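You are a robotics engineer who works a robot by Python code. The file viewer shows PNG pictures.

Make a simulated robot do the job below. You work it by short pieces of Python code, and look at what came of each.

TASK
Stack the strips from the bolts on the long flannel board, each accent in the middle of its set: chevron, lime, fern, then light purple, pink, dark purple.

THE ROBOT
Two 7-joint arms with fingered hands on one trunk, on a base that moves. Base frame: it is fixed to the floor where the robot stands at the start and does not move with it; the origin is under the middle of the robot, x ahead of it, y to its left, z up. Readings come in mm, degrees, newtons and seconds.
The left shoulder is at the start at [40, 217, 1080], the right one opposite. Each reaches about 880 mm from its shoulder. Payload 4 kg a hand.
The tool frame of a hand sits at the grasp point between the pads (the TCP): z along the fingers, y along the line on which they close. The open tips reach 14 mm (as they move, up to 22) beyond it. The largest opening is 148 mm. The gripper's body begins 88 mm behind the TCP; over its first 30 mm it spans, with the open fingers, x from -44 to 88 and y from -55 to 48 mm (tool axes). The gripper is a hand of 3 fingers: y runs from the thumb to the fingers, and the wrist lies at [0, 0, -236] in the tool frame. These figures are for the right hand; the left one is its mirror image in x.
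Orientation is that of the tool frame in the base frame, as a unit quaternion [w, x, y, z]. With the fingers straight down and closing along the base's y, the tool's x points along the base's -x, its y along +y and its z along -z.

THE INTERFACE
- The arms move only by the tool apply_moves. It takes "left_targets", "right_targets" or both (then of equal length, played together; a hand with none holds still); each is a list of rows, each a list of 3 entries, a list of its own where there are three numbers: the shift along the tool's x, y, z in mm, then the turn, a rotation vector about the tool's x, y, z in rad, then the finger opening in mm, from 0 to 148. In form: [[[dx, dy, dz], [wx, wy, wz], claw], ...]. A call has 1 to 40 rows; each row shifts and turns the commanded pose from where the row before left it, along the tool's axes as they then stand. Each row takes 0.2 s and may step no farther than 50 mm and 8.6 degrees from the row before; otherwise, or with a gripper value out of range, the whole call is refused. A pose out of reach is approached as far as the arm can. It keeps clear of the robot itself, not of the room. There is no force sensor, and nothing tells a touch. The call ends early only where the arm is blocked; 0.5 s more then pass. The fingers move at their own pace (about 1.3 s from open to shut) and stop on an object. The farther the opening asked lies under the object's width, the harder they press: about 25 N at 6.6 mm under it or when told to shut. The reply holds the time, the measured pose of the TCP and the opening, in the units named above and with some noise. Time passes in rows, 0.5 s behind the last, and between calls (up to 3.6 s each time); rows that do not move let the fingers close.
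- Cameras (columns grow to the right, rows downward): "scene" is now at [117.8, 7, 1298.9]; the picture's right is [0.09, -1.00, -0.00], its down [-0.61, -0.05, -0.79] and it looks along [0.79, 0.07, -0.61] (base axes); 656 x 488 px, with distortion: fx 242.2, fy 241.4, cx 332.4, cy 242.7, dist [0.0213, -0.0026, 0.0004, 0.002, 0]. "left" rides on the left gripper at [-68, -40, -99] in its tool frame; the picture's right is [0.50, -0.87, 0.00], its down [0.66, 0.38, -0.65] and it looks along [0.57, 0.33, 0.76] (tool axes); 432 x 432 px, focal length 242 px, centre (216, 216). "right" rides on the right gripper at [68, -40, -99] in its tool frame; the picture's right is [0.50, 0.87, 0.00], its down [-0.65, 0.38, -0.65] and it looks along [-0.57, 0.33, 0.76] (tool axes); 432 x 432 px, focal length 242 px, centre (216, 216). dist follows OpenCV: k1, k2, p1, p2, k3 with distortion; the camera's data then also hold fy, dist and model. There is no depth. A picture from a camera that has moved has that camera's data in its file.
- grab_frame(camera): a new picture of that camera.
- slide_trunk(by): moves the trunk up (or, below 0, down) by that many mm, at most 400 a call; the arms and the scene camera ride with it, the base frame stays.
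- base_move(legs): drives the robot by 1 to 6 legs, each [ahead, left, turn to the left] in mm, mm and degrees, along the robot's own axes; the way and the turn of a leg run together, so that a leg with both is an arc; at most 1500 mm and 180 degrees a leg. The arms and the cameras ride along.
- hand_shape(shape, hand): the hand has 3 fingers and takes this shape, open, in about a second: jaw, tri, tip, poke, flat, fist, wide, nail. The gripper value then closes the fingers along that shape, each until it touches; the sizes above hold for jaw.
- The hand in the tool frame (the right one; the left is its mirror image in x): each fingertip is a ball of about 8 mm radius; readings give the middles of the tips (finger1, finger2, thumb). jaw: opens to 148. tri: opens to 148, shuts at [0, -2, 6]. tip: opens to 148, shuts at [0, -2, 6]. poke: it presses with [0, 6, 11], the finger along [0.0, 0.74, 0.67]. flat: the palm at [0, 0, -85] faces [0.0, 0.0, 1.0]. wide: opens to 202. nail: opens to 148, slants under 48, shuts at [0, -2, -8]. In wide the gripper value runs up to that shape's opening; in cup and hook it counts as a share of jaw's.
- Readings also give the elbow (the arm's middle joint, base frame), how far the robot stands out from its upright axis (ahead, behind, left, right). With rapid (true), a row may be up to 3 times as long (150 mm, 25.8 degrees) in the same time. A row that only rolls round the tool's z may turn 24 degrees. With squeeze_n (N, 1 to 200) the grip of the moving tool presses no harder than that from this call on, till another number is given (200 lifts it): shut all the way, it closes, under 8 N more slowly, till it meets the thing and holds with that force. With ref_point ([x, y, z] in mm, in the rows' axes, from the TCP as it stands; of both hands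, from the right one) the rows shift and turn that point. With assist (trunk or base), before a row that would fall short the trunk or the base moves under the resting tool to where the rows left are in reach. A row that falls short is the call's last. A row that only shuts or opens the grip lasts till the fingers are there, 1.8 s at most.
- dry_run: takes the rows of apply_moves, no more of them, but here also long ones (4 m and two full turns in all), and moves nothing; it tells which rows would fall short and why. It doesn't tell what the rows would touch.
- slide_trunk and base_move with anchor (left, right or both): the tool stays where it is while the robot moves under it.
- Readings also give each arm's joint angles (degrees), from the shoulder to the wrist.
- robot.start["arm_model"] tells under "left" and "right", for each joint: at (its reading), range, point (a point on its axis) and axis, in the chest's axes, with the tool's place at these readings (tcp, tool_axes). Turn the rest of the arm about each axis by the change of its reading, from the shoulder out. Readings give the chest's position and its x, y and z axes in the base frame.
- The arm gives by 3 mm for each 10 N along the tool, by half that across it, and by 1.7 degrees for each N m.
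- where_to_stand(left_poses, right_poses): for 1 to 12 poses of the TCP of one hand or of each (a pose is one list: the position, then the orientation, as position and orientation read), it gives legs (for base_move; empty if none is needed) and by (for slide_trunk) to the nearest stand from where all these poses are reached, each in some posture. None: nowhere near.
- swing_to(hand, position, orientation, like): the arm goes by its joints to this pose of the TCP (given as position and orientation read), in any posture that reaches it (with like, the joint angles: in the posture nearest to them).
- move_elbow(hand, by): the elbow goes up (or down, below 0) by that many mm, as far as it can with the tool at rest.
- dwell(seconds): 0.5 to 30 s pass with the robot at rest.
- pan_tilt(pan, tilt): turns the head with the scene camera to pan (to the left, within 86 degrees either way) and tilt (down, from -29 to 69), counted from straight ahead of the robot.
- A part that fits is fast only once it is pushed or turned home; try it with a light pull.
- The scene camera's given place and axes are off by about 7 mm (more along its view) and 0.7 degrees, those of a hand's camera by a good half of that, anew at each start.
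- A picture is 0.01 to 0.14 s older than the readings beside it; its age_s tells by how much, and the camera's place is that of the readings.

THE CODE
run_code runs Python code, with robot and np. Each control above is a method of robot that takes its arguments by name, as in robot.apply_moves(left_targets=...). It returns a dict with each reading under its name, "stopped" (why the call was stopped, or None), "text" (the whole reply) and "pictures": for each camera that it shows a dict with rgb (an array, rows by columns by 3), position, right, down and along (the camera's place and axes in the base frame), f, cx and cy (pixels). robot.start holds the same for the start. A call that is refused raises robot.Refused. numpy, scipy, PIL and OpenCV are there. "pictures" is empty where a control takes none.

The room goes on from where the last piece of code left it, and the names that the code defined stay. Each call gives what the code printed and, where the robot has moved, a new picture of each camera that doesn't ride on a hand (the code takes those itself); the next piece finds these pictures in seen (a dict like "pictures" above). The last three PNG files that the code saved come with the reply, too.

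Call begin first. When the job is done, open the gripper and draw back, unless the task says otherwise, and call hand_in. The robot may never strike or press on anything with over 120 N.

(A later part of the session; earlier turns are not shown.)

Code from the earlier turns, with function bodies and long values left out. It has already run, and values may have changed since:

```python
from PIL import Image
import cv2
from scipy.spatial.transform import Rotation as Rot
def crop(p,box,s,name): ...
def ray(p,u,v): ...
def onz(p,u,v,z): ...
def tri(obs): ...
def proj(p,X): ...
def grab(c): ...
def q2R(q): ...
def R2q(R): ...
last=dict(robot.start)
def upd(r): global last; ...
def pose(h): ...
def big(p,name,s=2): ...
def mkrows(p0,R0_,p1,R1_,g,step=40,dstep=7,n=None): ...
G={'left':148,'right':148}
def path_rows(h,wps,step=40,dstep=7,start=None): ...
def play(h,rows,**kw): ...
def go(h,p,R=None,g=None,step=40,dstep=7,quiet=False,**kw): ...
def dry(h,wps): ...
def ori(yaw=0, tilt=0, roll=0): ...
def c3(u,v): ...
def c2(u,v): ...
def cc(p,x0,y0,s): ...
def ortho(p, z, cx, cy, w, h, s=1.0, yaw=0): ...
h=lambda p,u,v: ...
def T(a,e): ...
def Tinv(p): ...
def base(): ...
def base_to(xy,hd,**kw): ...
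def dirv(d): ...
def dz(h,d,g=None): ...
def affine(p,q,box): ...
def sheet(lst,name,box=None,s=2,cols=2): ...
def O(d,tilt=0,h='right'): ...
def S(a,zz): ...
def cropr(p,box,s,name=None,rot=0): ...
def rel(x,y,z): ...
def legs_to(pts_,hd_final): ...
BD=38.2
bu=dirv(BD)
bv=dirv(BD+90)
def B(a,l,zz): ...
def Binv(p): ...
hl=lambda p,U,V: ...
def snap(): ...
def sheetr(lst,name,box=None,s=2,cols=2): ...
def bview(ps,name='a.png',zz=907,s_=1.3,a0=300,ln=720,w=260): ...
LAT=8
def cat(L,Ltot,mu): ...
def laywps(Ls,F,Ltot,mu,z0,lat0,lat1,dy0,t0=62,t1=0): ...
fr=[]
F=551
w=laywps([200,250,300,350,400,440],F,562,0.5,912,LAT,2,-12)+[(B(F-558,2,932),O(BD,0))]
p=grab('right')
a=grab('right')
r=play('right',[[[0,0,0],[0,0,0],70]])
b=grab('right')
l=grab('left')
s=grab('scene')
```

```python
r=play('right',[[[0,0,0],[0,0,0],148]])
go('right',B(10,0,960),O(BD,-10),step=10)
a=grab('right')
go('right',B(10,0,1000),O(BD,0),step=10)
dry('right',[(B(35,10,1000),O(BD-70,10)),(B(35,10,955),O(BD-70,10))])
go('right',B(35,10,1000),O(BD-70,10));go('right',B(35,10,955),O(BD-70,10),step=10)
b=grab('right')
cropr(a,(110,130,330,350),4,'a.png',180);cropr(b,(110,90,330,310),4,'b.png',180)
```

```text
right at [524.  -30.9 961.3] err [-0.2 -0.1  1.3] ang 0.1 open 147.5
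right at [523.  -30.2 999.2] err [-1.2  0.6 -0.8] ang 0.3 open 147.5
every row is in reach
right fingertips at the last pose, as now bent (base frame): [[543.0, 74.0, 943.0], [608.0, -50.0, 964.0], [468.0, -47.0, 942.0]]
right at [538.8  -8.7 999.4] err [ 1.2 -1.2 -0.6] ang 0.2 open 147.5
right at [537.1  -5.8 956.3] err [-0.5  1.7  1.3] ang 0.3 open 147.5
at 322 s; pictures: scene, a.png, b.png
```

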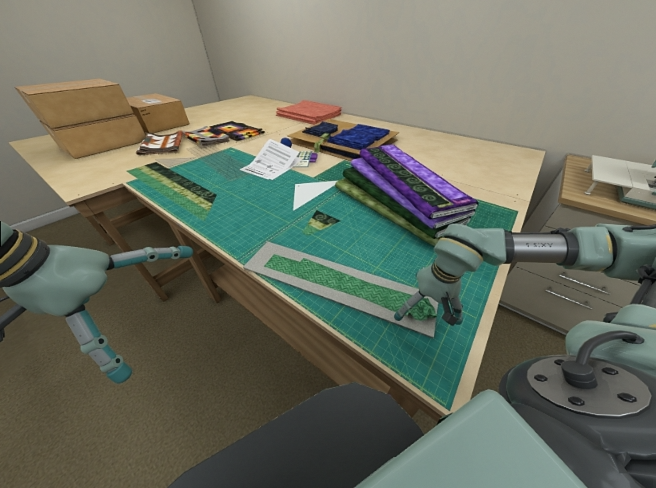

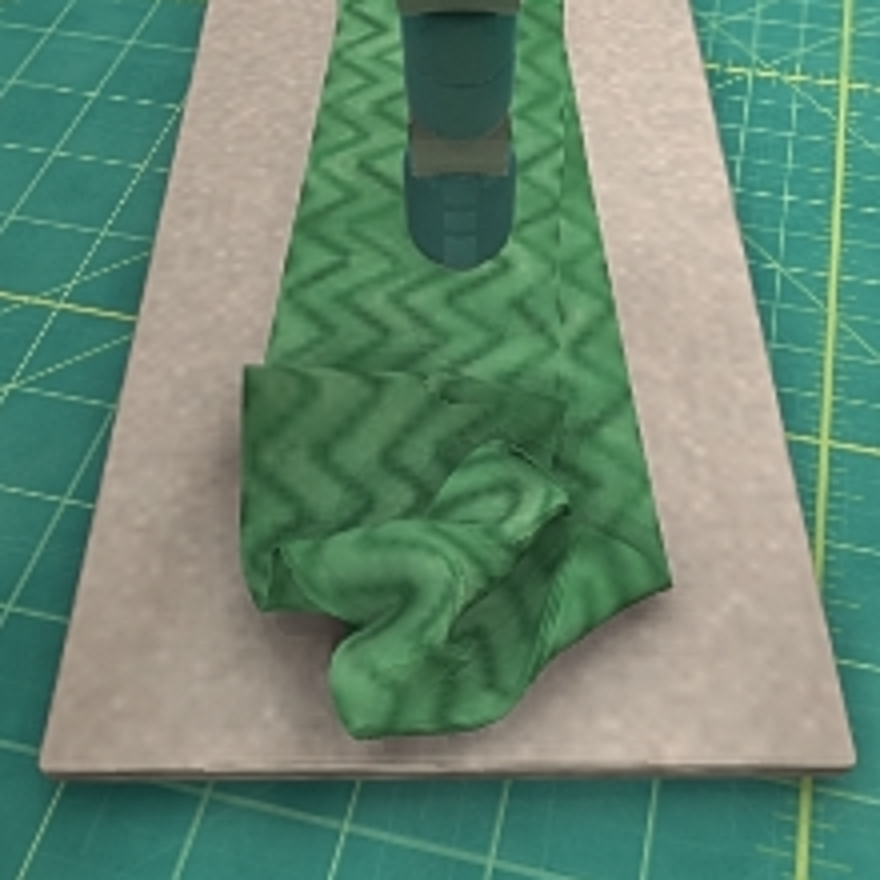

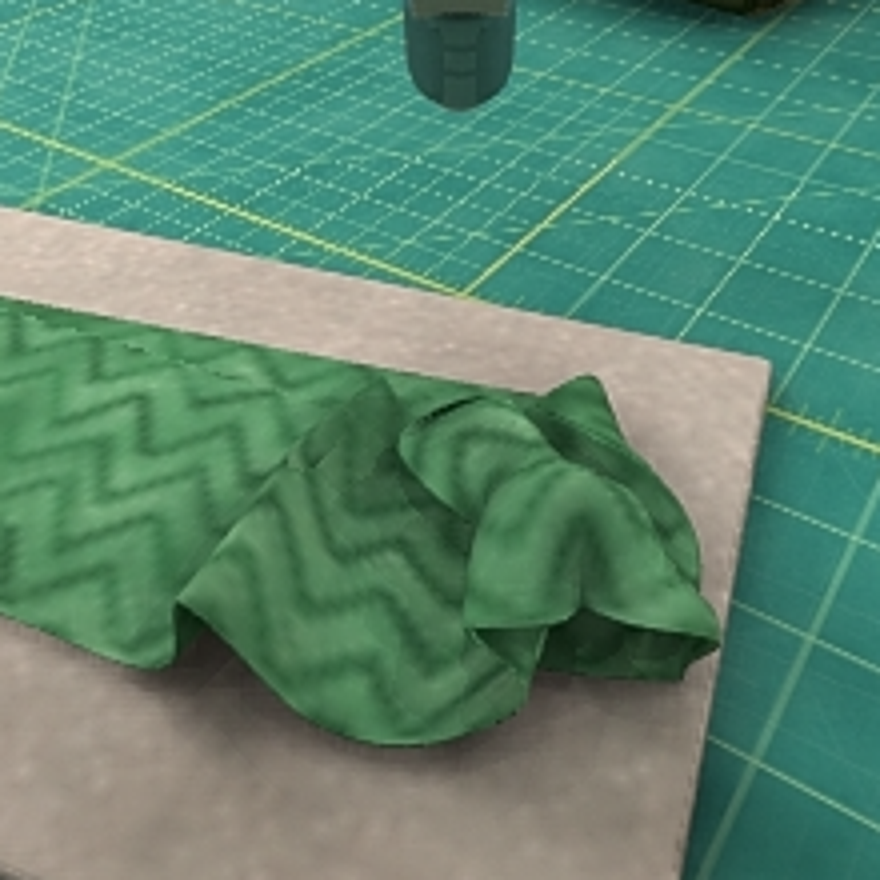

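```python
go('right',B(35,10,1030),O(BD-30,10))
print(last['trunk travel left (down, up)'])
dry('right',[(B(350,0,1030),O(BD,20)),(B(420,-20,920),O(BD,20)),(B(530,0,920),O(BD,20))])
go('right',B(400,-10,1030),O(BD,10))
a=grab('right')
go('right',B(430,-20,990),O(BD,15))
b=grab('right')
def grid(im,a0,ln,w,s_,step=50):
    im=im.copy();H,W=im.shape[:2]
    for aa in range(int(np.ceil((a0-ln/2)/step))*step,int(a0+ln/2)+1,step):
        v=int(round(H/2-(aa-a0)*s_));cv2.line(im,(0,v),(12,v),(255,0,0),1);cv2.line(im,(W//2-4,v),(W//2+4,v),(255,0,0),1);cv2.putText(im,str(aa),(14,v+4),0,0.4,(255,255,0),1)
    for v in range(0,H,12): cv2.line(im,(W//2,v),(W//2,v+2),(255,0,0),1)
    return im
def bview(ps,name='a.png',zz=909,s_=1.3,a0=300,ln=720,w=220):
    c=B(a0,0,0)
    im=np.hstack([grid(ortho(p,zz,c[0],c[1],w,ln,s_,BD),a0,ln,w,s_) for p in ps]);Image.fromarray(im).save(name)
bview([a,b],a0=470,ln=320,s_=2.5,zz=910)
```

```text
right at [ 536.7   -8.5 1030.6] err [-0.9 -1.   0.6] ang 0.2 open 147.5
[-447.0, 59.0]
every row is in reach
right fingertips at the last pose, as now bent (base frame): [[861.0, 324.0, 899.0], [995.0, 340.0, 942.0], [949.0, 213.0, 900.0]]
right at [ 837.   203.9 1027.8] err [ 0.2  1.4 -2.2] ang 0.5 open 147.5
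right at [865.8 214.3 991.7] err [-0.8  1.1  1.7] ang 0.5 open 147.5
at 328 s; pictures: scene, a.png
```

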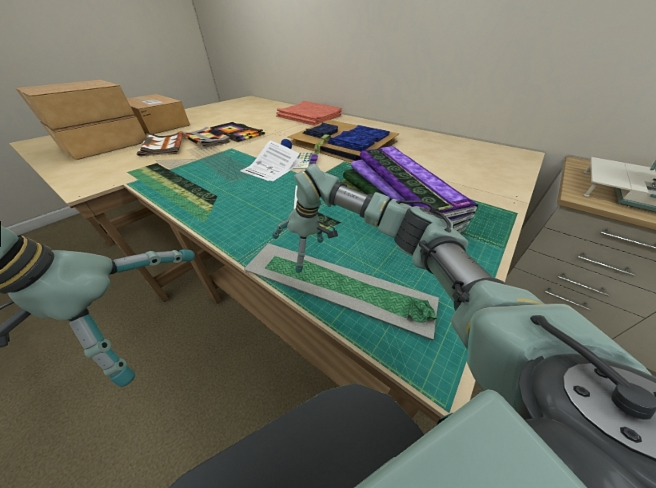

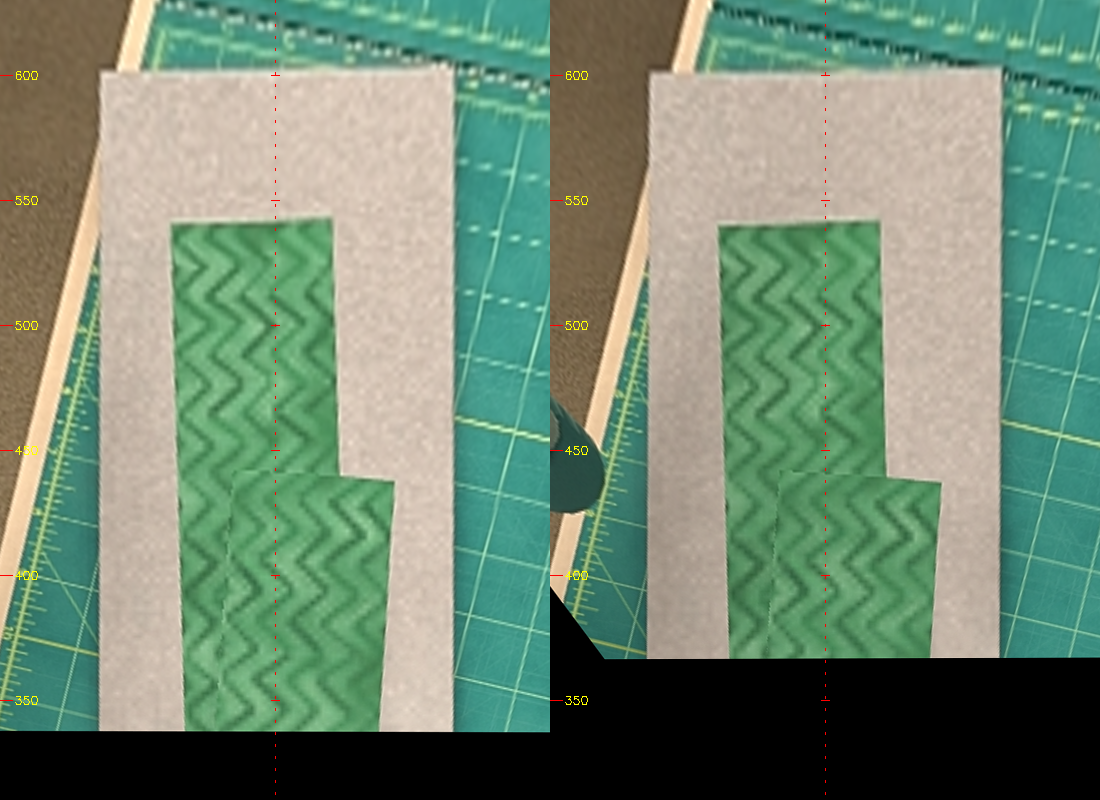

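```python
def tips(h):
    p,R=pose(h);return p+R.apply(np.array(last[h+'_fingertips']))
def touch(h,z0,zmin,step=1.0,verbose=True):
    # the hand stands at commanded height z0; steps down until tips give or the arm lags
    f0=np.array(last[h+'_fingertips']);z=z0;lag=[]
    while z-step>=zmin:
        r=dz(h,-step);z-=step
        f=np.array(r[h+'_fingertips']);l=r[h+'_position'][2]-z;lag.append(l)
        ch=np.abs(f-f0).max(1)
        if verbose: print(z,round(l,1),ch,r[h+'_opening'])
        if ch.max()>0.25 or (len(lag)>1 and min(lag[-2:])>1.8): break
    return z
go('right',B(422,-13,960),O(BD-3.5,15),g=20)
play('right',[[[0,0,0],[0,0,0],20]])
go('right',B(422,-13,930),O(BD-3.5,15),step=8)
zc=touch('right',930,912)
a=grab('right');big(a,'a.png');print([Binv(t) for t in tips('right')])
```

```text
right at [856.  211.3 959.8] err [ 0.  -2.5 -0.2] ang 0.5 open 115.2
right at [857.9 216.4 930.5] err [1.9 2.6 0.5] ang 0.2 open 20.8
929.0 0.8 [0.9 2.1 0. ] 21.0
[array([415.2,   4.8, 922.6]), array([441. , -12. , 929.8]), array([414.7, -25.8, 920.9])]
at 332 s; pictures: scene, a.png
```

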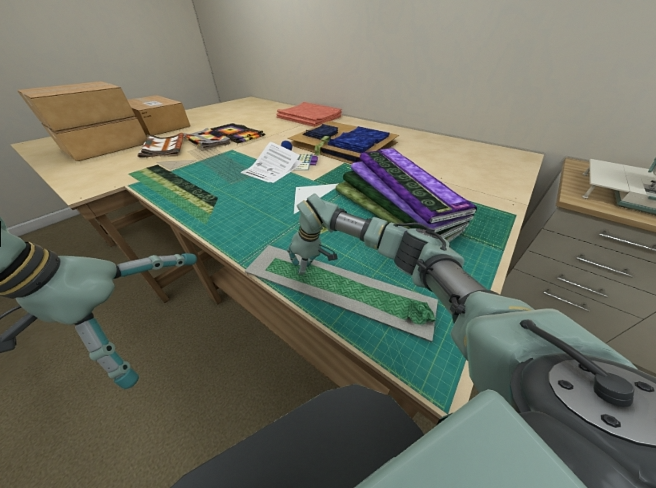

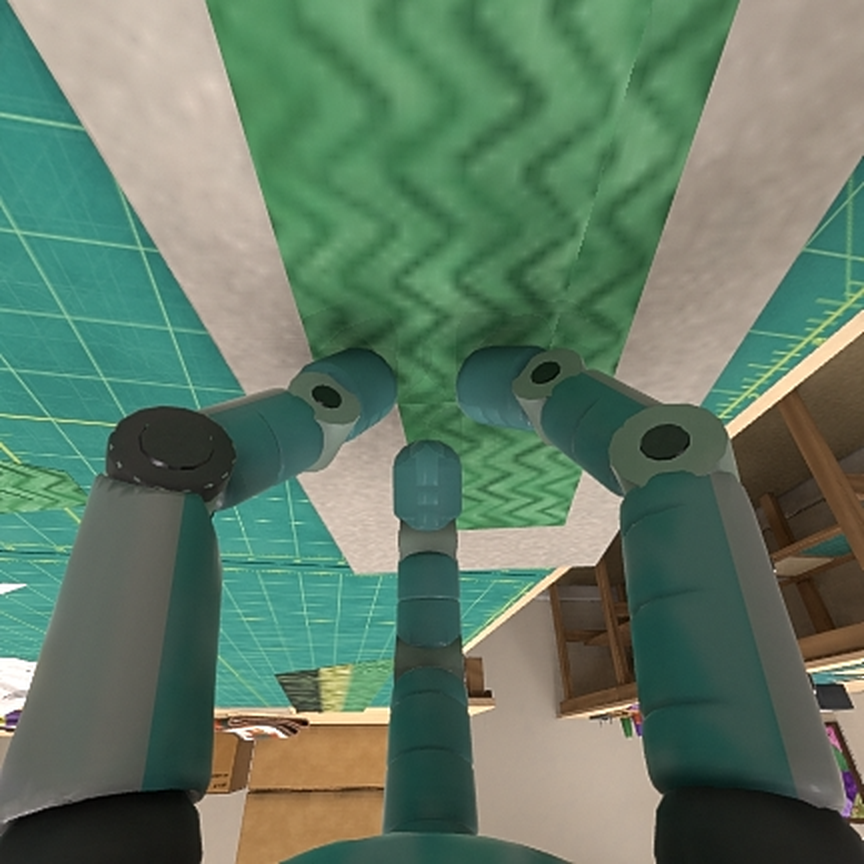

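```python
def touch(h,z0,zmin,step=1.0,verbose=True,lagthr=1.5):
    f0=np.array(last[h+'_fingertips']);z=z0;lag=[];p0=grab(h)
    while z-step>=zmin:
        r=dz(h,-step);z-=step
        f=np.array(r[h+'_fingertips']);l=r[h+'_position'][2]-z;lag.append(l)
        ch=np.abs(f-f0).max(1);f0=f
        p=grab(h)
        try: sc=(affine(p0,p,(60,10,370,140))[0,0]-1)*100
        except Exception: sc=np.nan
        p0=p
        if verbose: print(z,'lag',round(l,1),'scale',round(sc,2),ch,r[h+'_opening'])
        if len(lag)>1 and min(lag[-2:])>lagthr: break
    return z
zc=touch('right',929,915)
a=grab('right');big(a,'a.png');print([Binv(t) for t in tips('right')])
```

```text
928.0 lag -0.7 scale 0.32 [0. 0. 0.] 21.0
927.0 lag 0.3 scale 0.03 [0. 0. 0.] 21.0
926.0 lag 0.8 scale 0.1 [0.  0.  1.7] 21.4
925.0 lag 2.2 scale -0.05 [0.  0.  1.3] 20.8
924.0 lag 3.2 scale -0.15 [0.  0.  1.5] 20.7
[array([416.2,   1.8, 919.9]), array([441.9, -15.1, 927.1]), array([415.7, -29. , 919. ])]
at 335 s; pictures: scene, a.png
```

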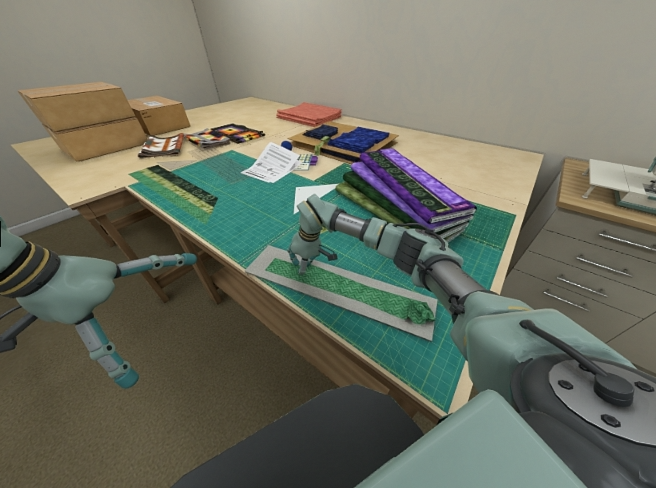

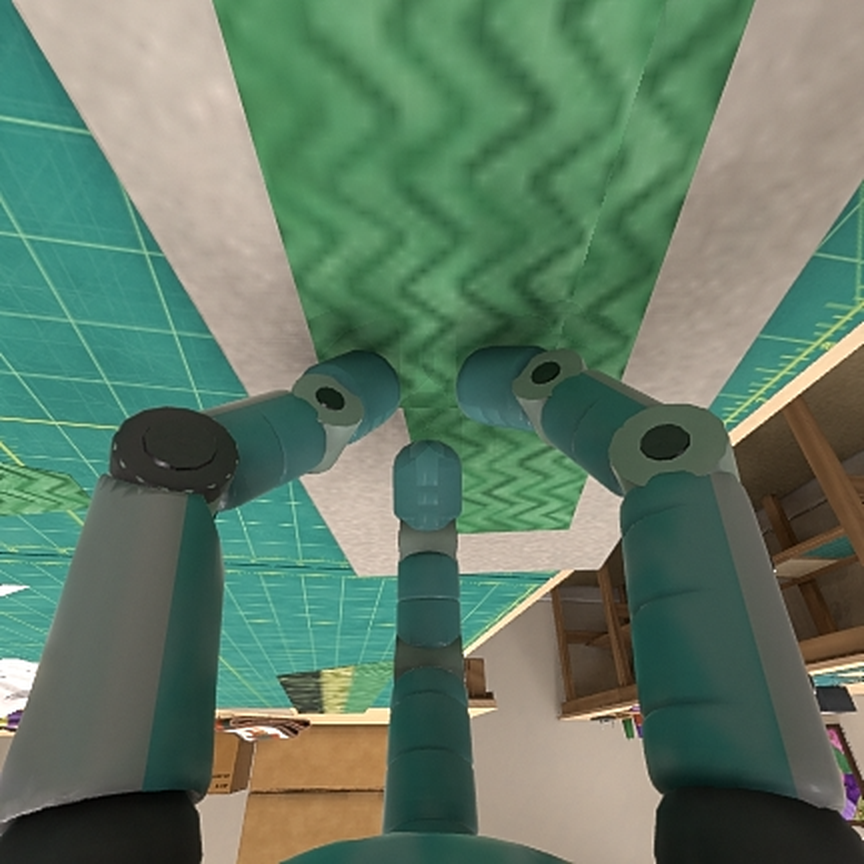

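```python
def mv(h,d,dyaw=0,g=None,step=4,**kw):
    p,R=pose(h);R1_=Rot.from_euler('z',dyaw,degrees=True)*R
    return play(h,mkrows(p,R,p+np.array(d,float),R1_,G[h] if g is None else g,step,2),**kw)
def bd(da,dl,dz_=0): return [*(da*bu+dl*bv),dz_]
dz('right',1.5)
r=mv('right',bd(30,6),1.5);print(Binv(r['right_position']),r['right_fingertips'])
a=grab('right');l=grab('left');s=grab('scene')
big(a,'b.png');bview([l,s,a])
```

```text
[452.1  -7.8 927.7] [[16.2, 9.1, 5.0], [-15.4, 9.8, 4.9], [0.0, -17.1, 6.7]]
at 337 s; pictures: scene, b.png, a.png
```

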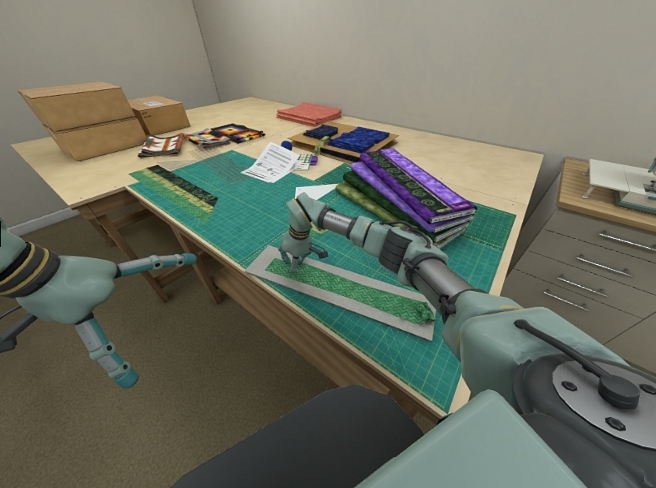

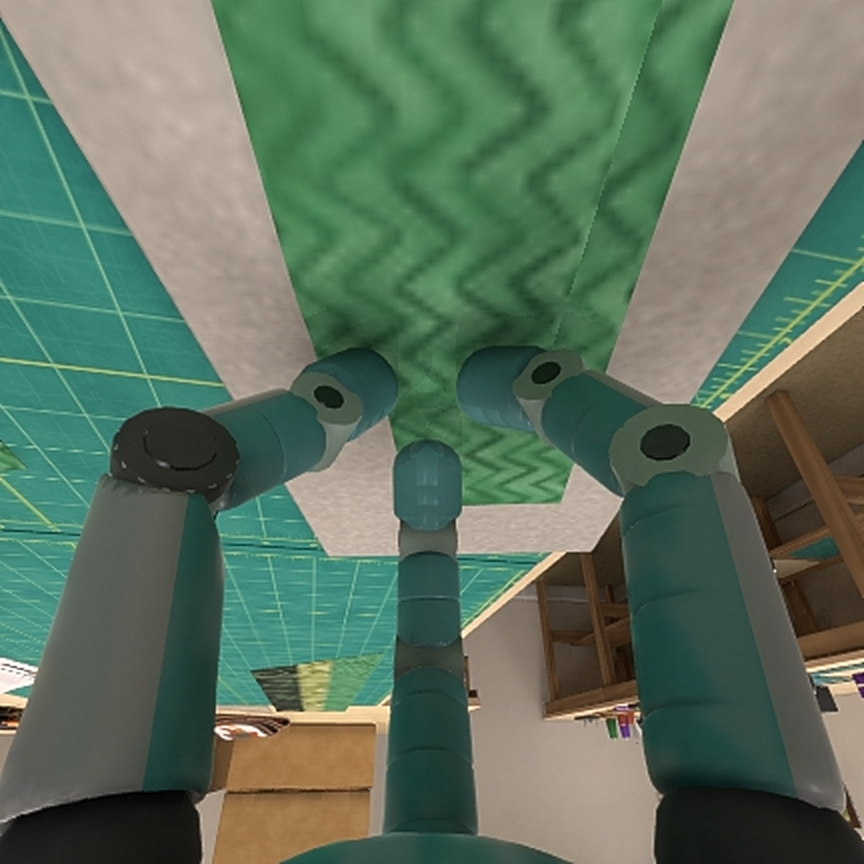

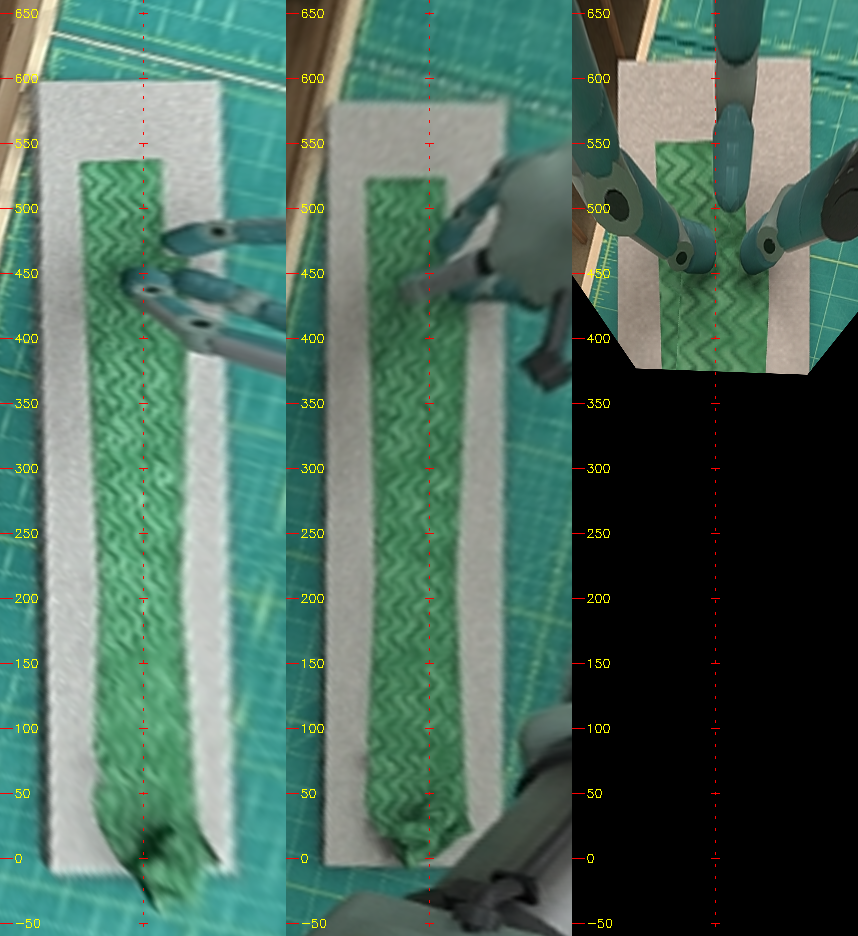

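```python
fr=[]
r=mv('right',bd(35,8),1.5);print(Binv(r['right_position']));snap()
r=mv('right',bd(33,8),2);print(Binv(r['right_position']));snap()
a=grab('right');s=grab('scene')
big(a,'b.png');bview(fr+[s,a])
```

```text
[485.9   2.4 928.9]
[520.5   7.2 927.4]
at 342 s; pictures: scene, b.png, a.png
```

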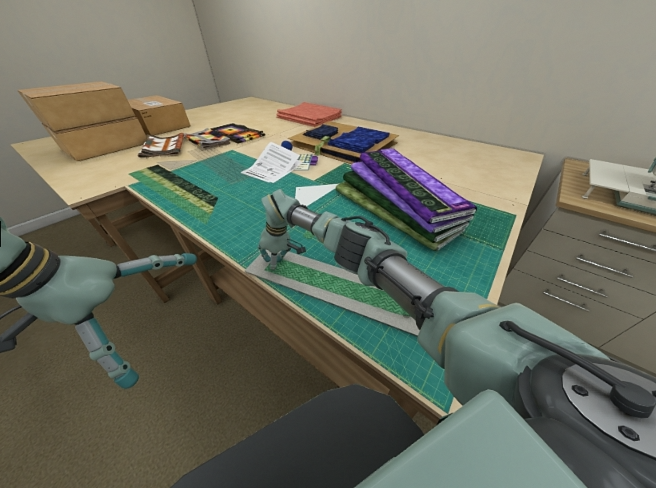

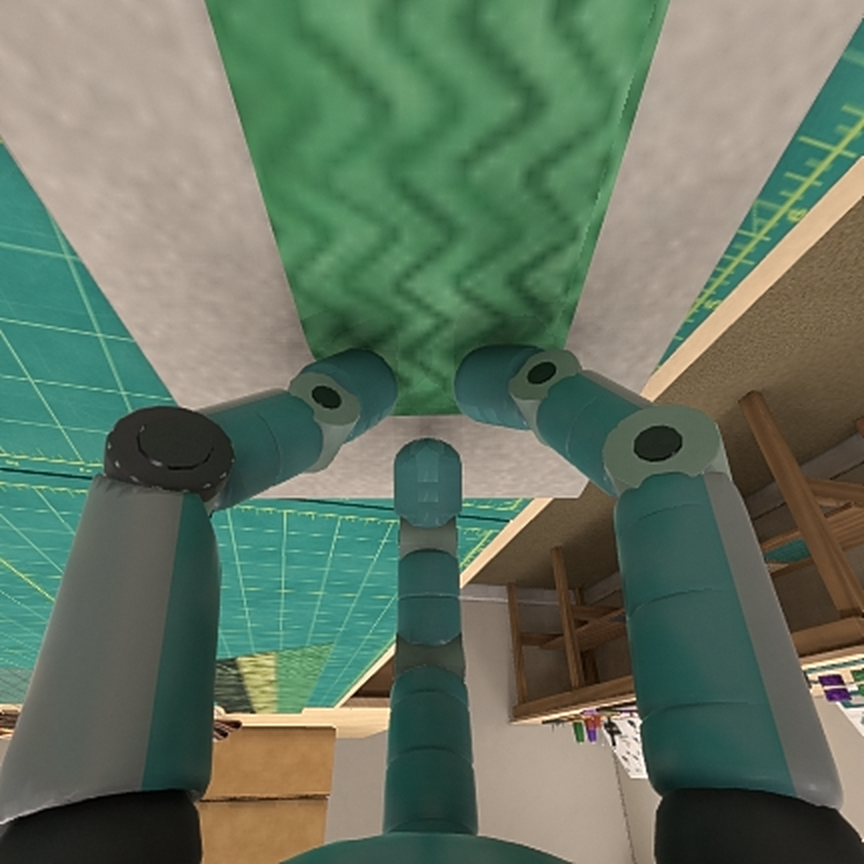

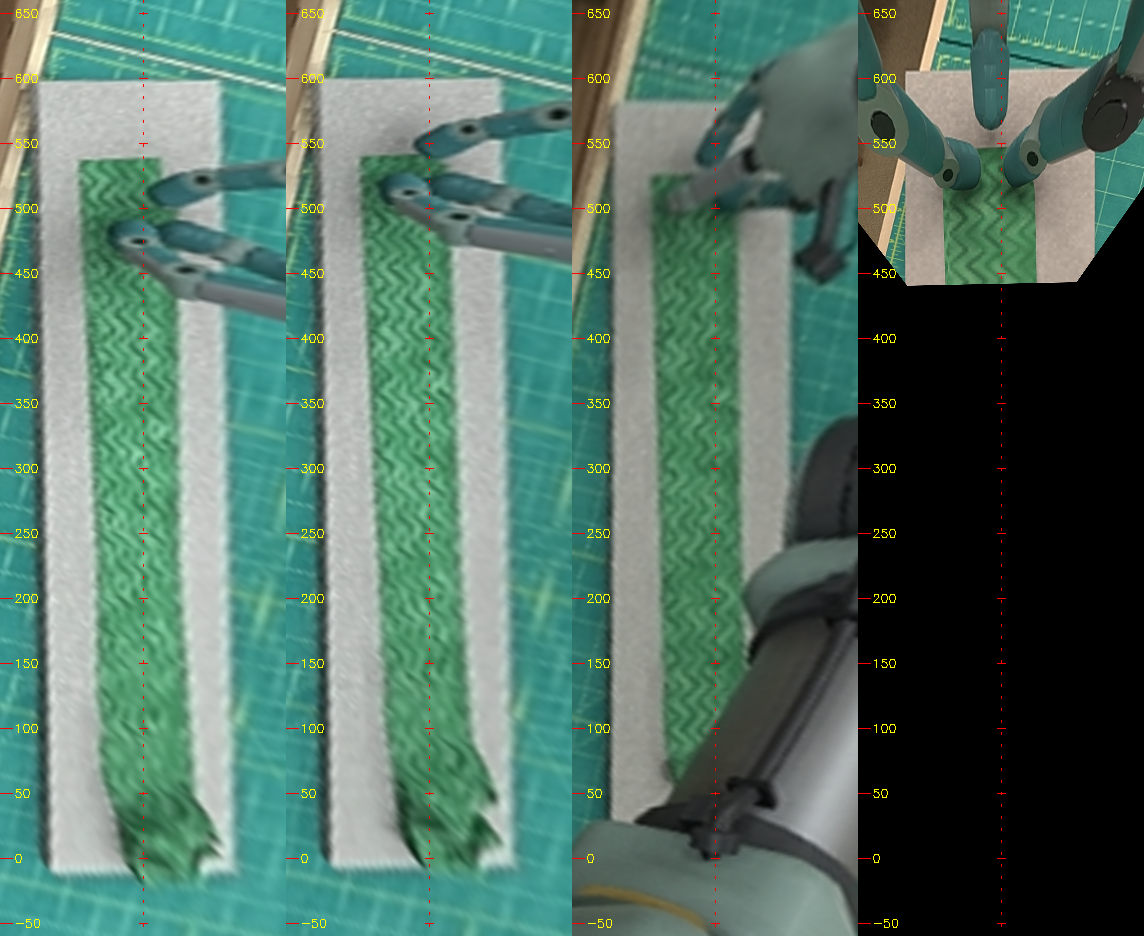

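```python
mv('right',bd(0,0,40),step=8)
go('right',B(400,0,1030),O(BD,10),g=148)
c=grab('right')
go('right',B(20,0,1030),O(BD,0))
go('right',B(20,0,970),O(BD,-10),step=10)
a=grab('right')
go('right',B(20,0,1000),O(BD,0),step=10)
go('right',B(45,10,1000),O(BD-70,10));go('right',B(45,10,960),O(BD-70,10),step=10)
b=grab('right')
cropr(a,(110,130,330,350),4,'a.png',180);cropr(b,(110,90,330,310),4,'b.png',180)
bview([c,a,grab('left')],'c.png')
```

```text
right at [ 828.7  209.4 1028.6] err [-1.9 -1.  -1.4] ang 0.7 open 146.8
right at [ 531.8  -24.2 1029.9] err [-0.2  0.4 -0.1] ang 0.3 open 146.3
right at [532.  -25.2 971.2] err [-0.  -0.6  1.2] ang 0.2 open 146.3
right at [ 532.1  -23.3 1001.3] err [0.1 1.3 1.3] ang 0.3 open 146.3
right at [545.9  -1.1 999.2] err [ 0.4  0.2 -0.8] ang 0.6 open 146.3
right at [544.7  -1.9 959.5] err [-0.8 -0.6 -0.5] ang 0.3 open 146.3
at 356 s; pictures: scene, a.png, b.png, c.png
```

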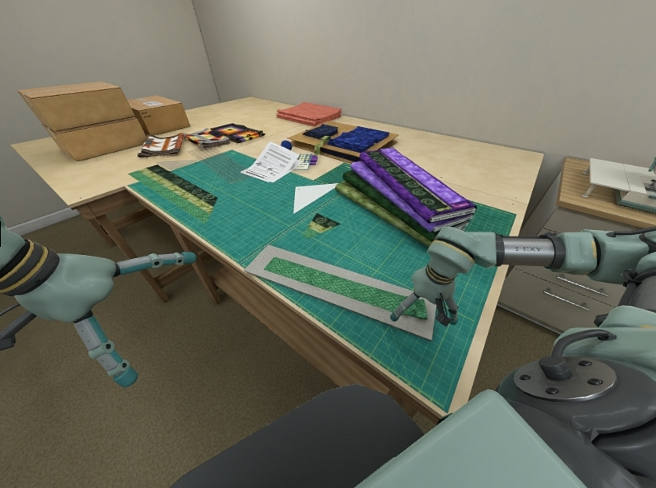

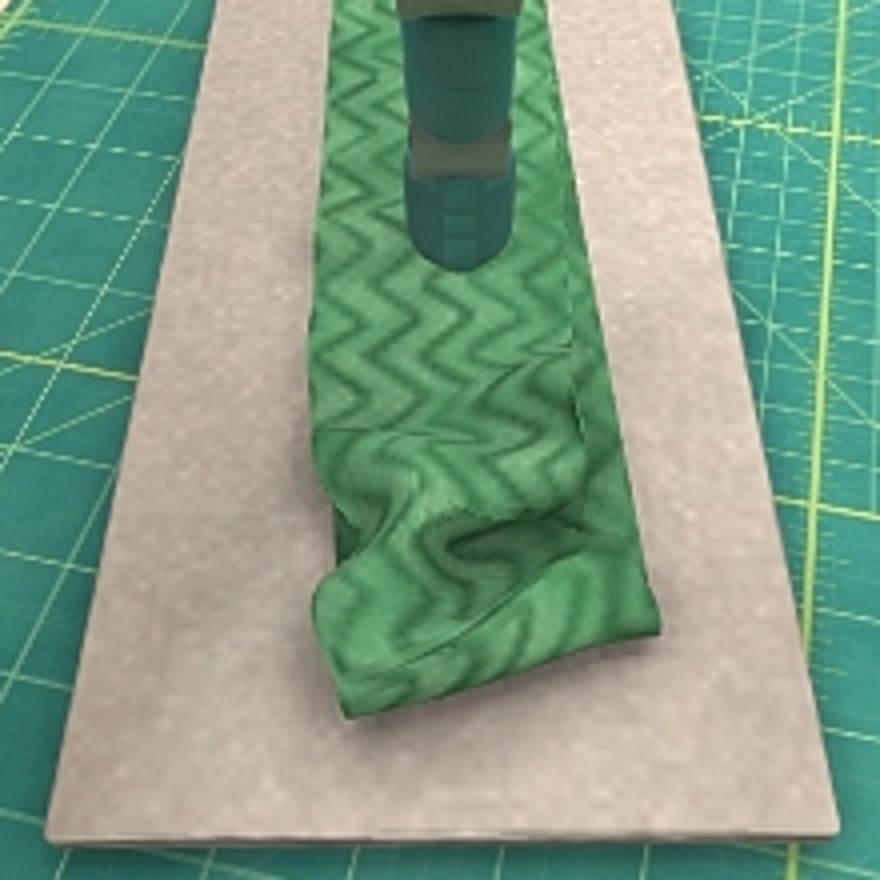

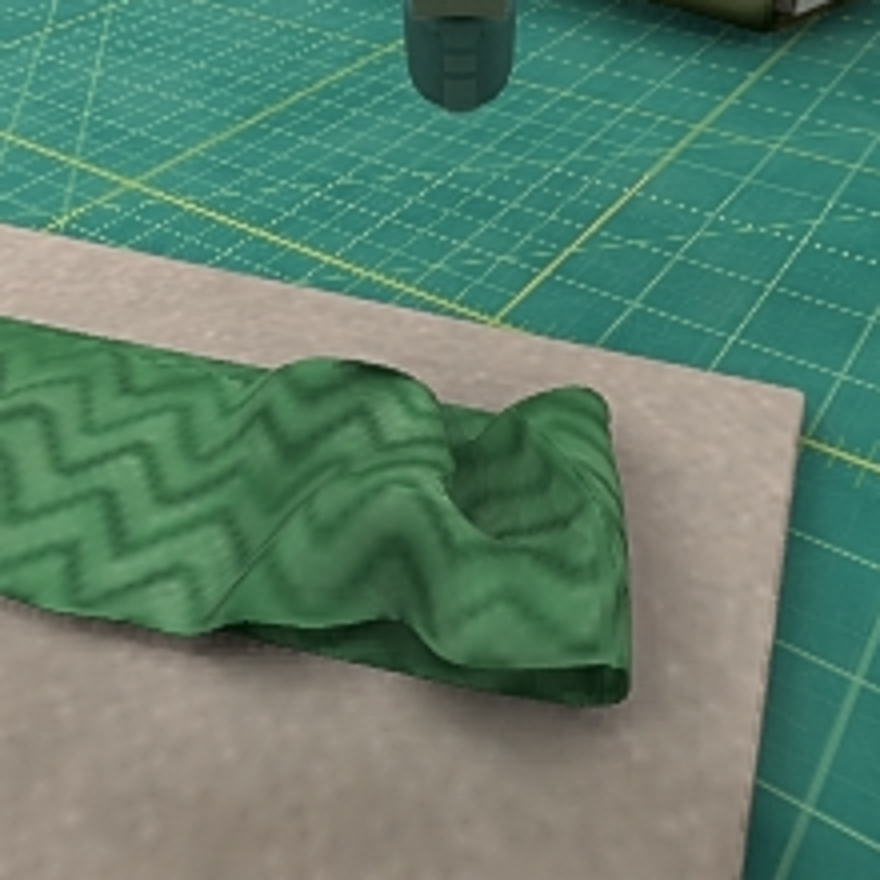

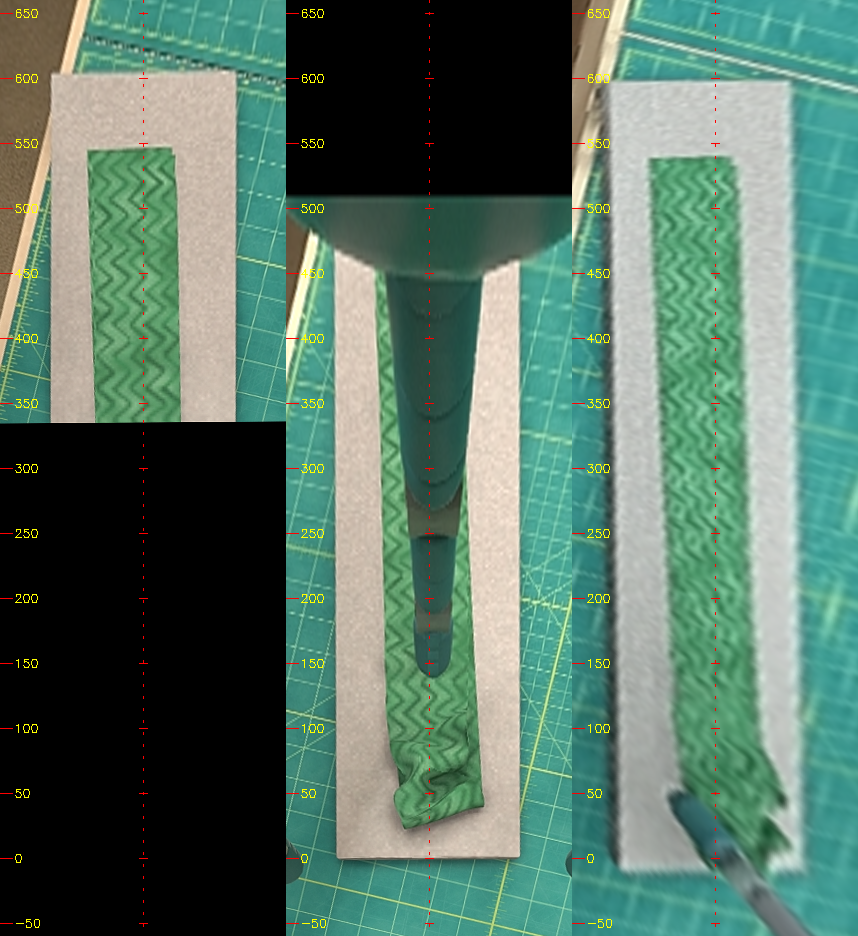

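```python
go('right',B(45,10,1080),O(BD-70,10))
go('right',rel(400,-300,1150),O(base()[2]+20,10))
go('left',rel(420,220,1180),O(base()[2]-40,15,'left'))
r=upd(robot.base_move(legs=legs_to([T(330,-335)],-52)));print(r['text']);print(Tinv(base()),Binv(base()))
upd(robot.pan_tilt(pan=0,tilt=55))
```

```text
right at [ 544.2   -0.1 1080.7] err [-1.3  1.2  0.7] ang 0.6 open 146.3
right at [ 618.5  120.  1149. ] err [ 0.  -1.6 -1. ] ang 0.3 open 146.3
left at [ 640.3  643.3 1178.2] err [-2.7  1.9 -1.8] ang 0.5 open 198.5
time_s: 366.1
left_position: [904.2, 346.6, 1180.5]
left_orientation: [0.117, 0.85, -0.51, 0.061]
left_opening: 198.5
left_shape: wide
left_fingertips: [[-94.3, 54.4, -10.8], [94.2, 54.2, -11.6], [0.3, -108.0, -12.5]]
left_joint angles: [99.8, 57.8, -78.7, 127.7, -116.0, 108.0, 117.3]
left_elbow: [1037.3, 649.4, 1343.6]
right_position: [481.5, 38.8, 1148.2]
right_orientation: [0.087, 0.514, 0.853, -0.004]
right_opening: 146.3
right_shape: jaw
right_fingertips: [[69.8, 41.3, 6.4], [-70.8, 40.4, 6.1], [0.5, -81.4, 4.7]]
right_joint angles: [74.6, 62.9, -51.7, 128.5, -138.2, 135.2, 111.9]
right_elbow: [192.7, 40.2, 1262.8]
trunk travel left (down, up): [-469.0, 37.0]
robot x, y, heading: [477.2, 543.4, -52.0]
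stands out: [509.0, 276.0, 578.0, 606.0]
chest position: [478.3, 538.0, 1298.7]
chest axes: [[0.6104, -0.7921, -0.0037], [0.7921, 0.6104, -0.0001], [0.0024, -0.0029, 1.0]]
head pan, tilt: [-28.0, 41.9]
[ 335.2 -336.8] [328.2 480.3 -52. ]
at 367 s; pictures: scene
```

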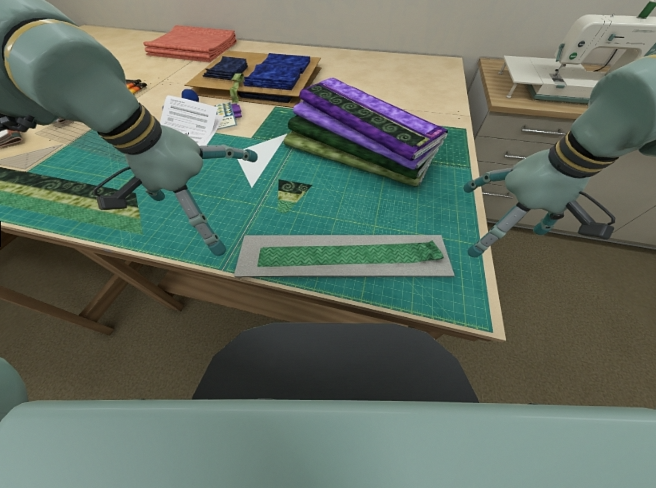

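```python
upd(robot.hand_shape(shape='jaw',hand='left'));G['left']=148
wl=[(B(300,0,1100),O(BD+180+30,20,'left')),(B(170,0,1000),O(BD+180,20,'left'))]
dry('left',wl+[(B(150,0,930),O(BD+180,20,'left'))])
dry('right',[(B(20,0,1100),O(BD,15)),(B(20,0,930),O(BD,15))])
r=play('left',path_rows('left',wl));print(Binv(r['left_position']),r['left_joint angles'])
l=grab('left')
go('left',B(260,0,1050),O(BD+180,20,'left'),g=20)
go('right',B(20,0,1060),O(BD,5));
a=grab('right');print(last['right_joint angles'])
bview([l,a],a0=120,ln=300,s_=2.5)
```

```text
every row is in reach
left fingertips at the last pose, as now bent (base frame): [[620.0, 136.0, 910.0], [572.0, 7.0, 952.0], [707.0, 23.0, 909.0]]
every row is in reach
right fingertips at the last pose, as now bent (base frame): [[458.0, 8.0, 914.0], [595.0, 26.0, 946.0], [545.0, -104.0, 915.0]]
[169.1  -1.  999. ] [78.7, 1.9, -89.3, 81.7, -121.1, 81.7, 86.2]
left at [ 720.9  126.1 1049.6] err [ 0.3  2.3 -0.4] ang 0.1 open 30.1
right at [ 532.2  -26.4 1061.1] err [ 0.2 -1.8  1.1] ang 0.1 open 146.3
[75.9, 55.3, -71.3, 103.9, -131.8, 116.5, 37.8]
at 377 s; pictures: scene, a.png
```

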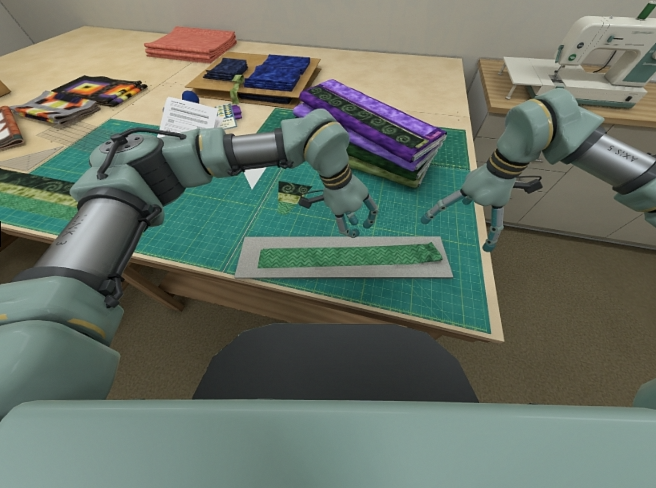

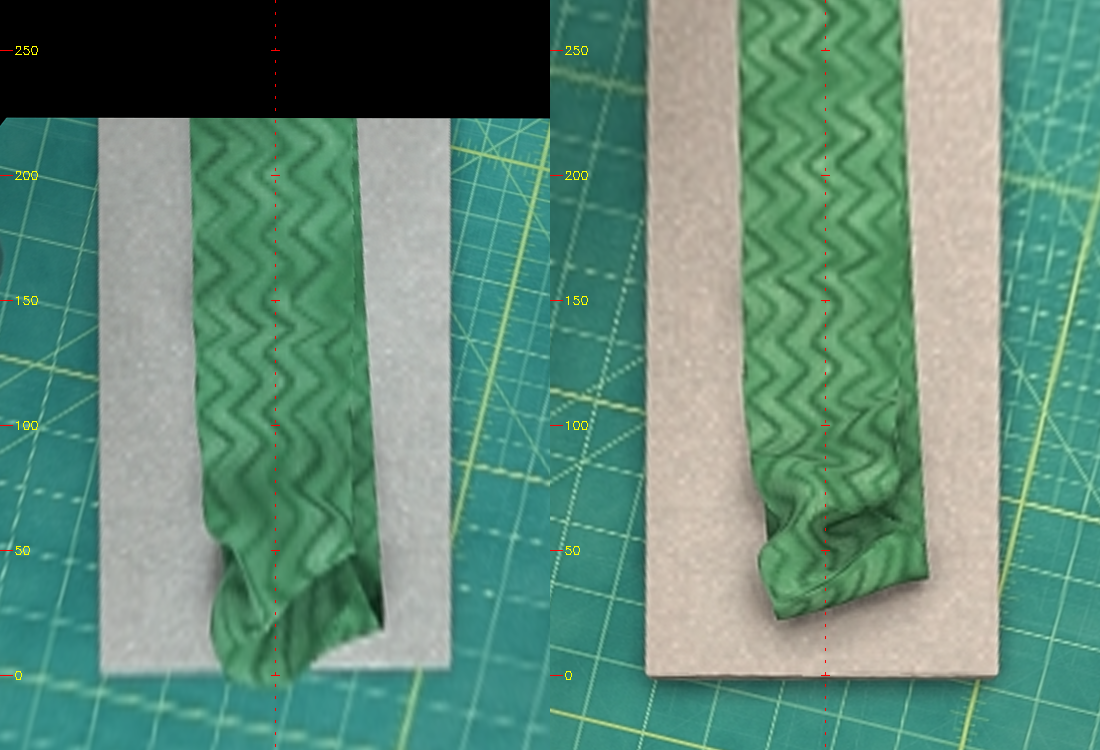

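```python
go('left',B(160,0,960),O(BD+180,22,'left'),g=20)
go('left',B(160,0,934),O(BD+180,22,'left'),step=6)
zl=touch('left',934,924)
go('right',B(20,-8,1000),O(BD,20),g=20);play('right',[[[0,0,0],[0,0,0],20]])
go('right',B(54,-8,955),O(BD,20),step=10)
a=grab('right');l=grab('left');sheetr([a,l],'a.png',(66,66,366,366),2)
```

```text
left at [640.   62.2 960.1] err [-2.   0.3  0.1] ang 0.3 open 19.0
left at [643.8  62.8 932.9] err [ 1.8  0.9 -1.1] ang 0.2 open 19.0
933.0 lag -0.3 scale 0.15 [0. 0. 0.] 19.0
932.0 lag 0.2 scale 0.39 [0. 0. 0.] 19.0
931.0 lag 0.7 scale 0.47 [0. 0. 0.] 19.0
930.0 lag 0.4 scale 1.3 [0. 0. 0.] 19.0
929.0 lag 1.1 scale 0.77 [0. 0. 0.] 19.0
928.0 lag 1.1 scale -0.49 [0.  0.  1.3] 19.0
927.0 lag 1.9 scale 0.04 [0. 0. 0.] 19.3
926.0 lag 2.4 scale 0.1 [0.  0.  1.6] 20.6
right at [ 535.7  -30.6 1000.6] err [-1.3  0.3  0.6] ang 0.3 open 91.3
right at [564.1  -9.4 954.4] err [ 0.4  0.5 -0.6] ang 0.3 open 20.5
at 388 s; pictures: scene, a.png
```

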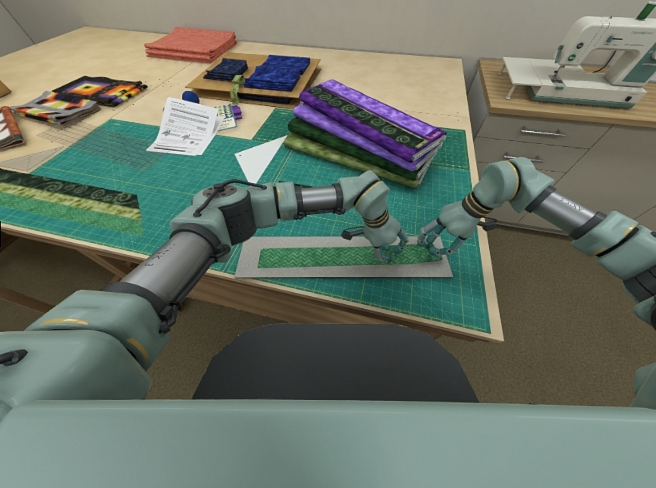

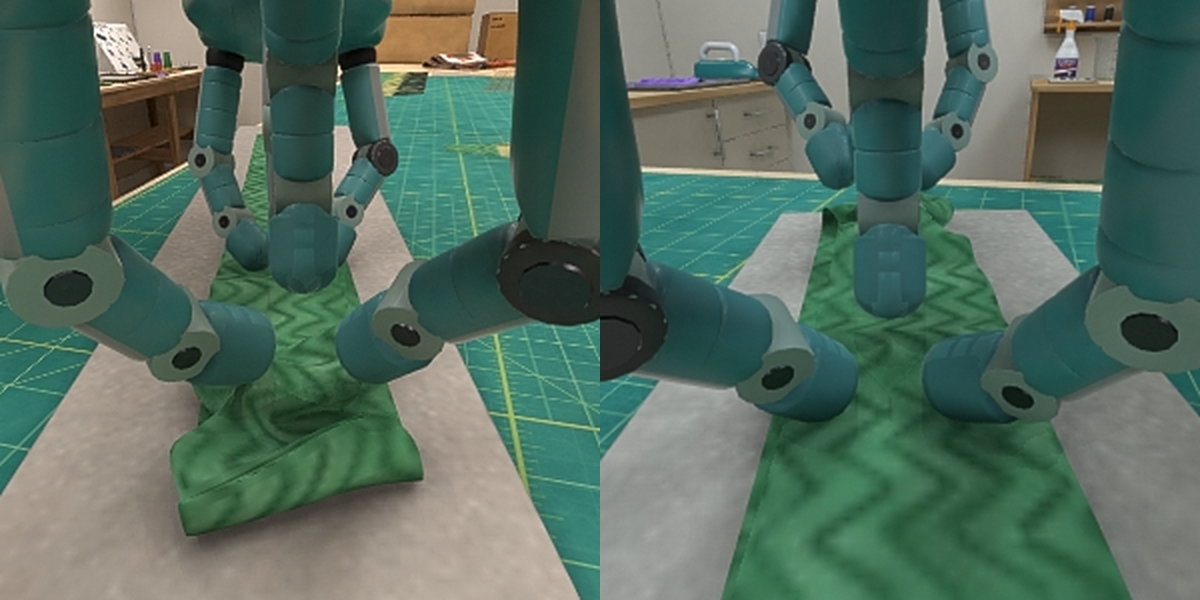

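```python
go('right',B(56,-9,932),O(BD,20),step=5)
zr=touch('right',932,926)
fr=[grab('right')]
for i in range(3):
    r=mv('right',bd(-9,0),step=3);print(Binv(r['right_position']),r['right_opening']);fr.append(grab('right'))
sheetr(fr,'a.png',(66,120,366,366),2)
```

```text
right at [566.   -9.3 931.5] err [ 0.1  0.1 -0.5] ang 0.3 open 20.5
931.0 lag 0.4 scale 0.01 [0. 0. 0.] 20.5
930.0 lag -2.3 scale 1.14 [0. 0. 0.] 20.5
929.0 lag -1.3 scale 0.06 [0. 0. 0.] 20.5
928.0 lag 1.0 scale 0.6 [0. 0. 0.] 20.6
927.0 lag 1.6 scale -0.36 [0. 0. 0.] 20.6
926.0 lag 0.9 scale -0.3 [1.2 0.  1.1] 20.1
[ 48.6  -9.4 926.9] 20.4
[ 41.2  -9.5 929.1] 20.1
[ 31.5  -9.4 928.6] 19.3
at 396 s; pictures: scene, a.png
```

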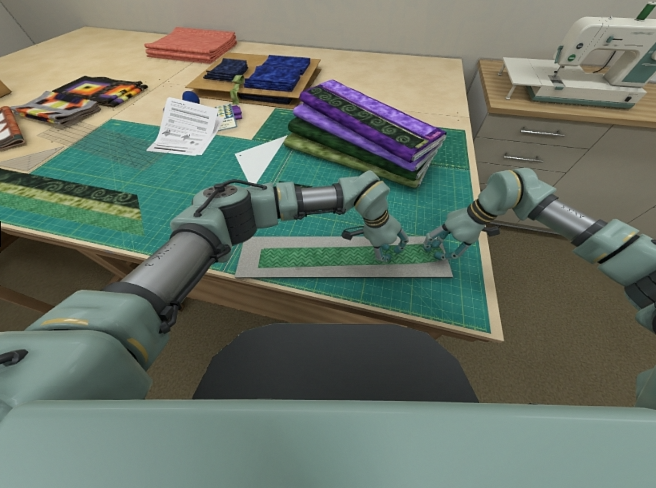

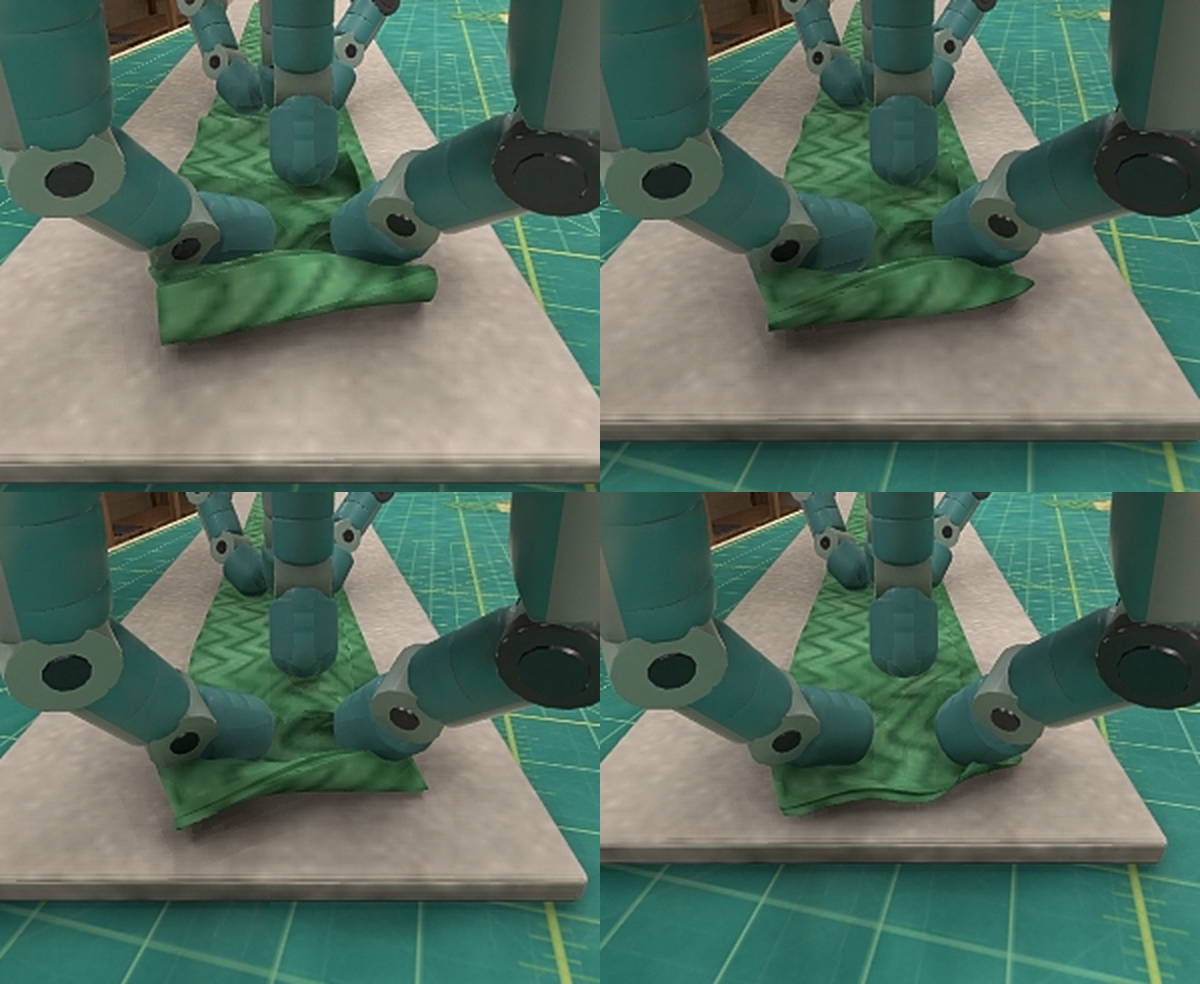

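```python
r=mv('right',bd(-6,0),step=3);fr=[grab('right')]
mv('right',bd(0,0,25),step=5)
go('right',B(5,-5,975),O(BD,0),g=100)
play('right',[[[0,0,0],[0,0,0],100]])
a=grab('right');fr.append(a);l=grab('left');fr.append(l)
sheetr(fr,'a.png',(66,120,366,366),2)
bview([a],'b.png',a0=90,ln=240,s_=3,zz=914)
```

```text
right at [524.2 -38.2 975.5] err [ 0.9 -0.4  0.5] ang 0.3 open 99.5
at 400 s; pictures: scene, a.png, b.png
```

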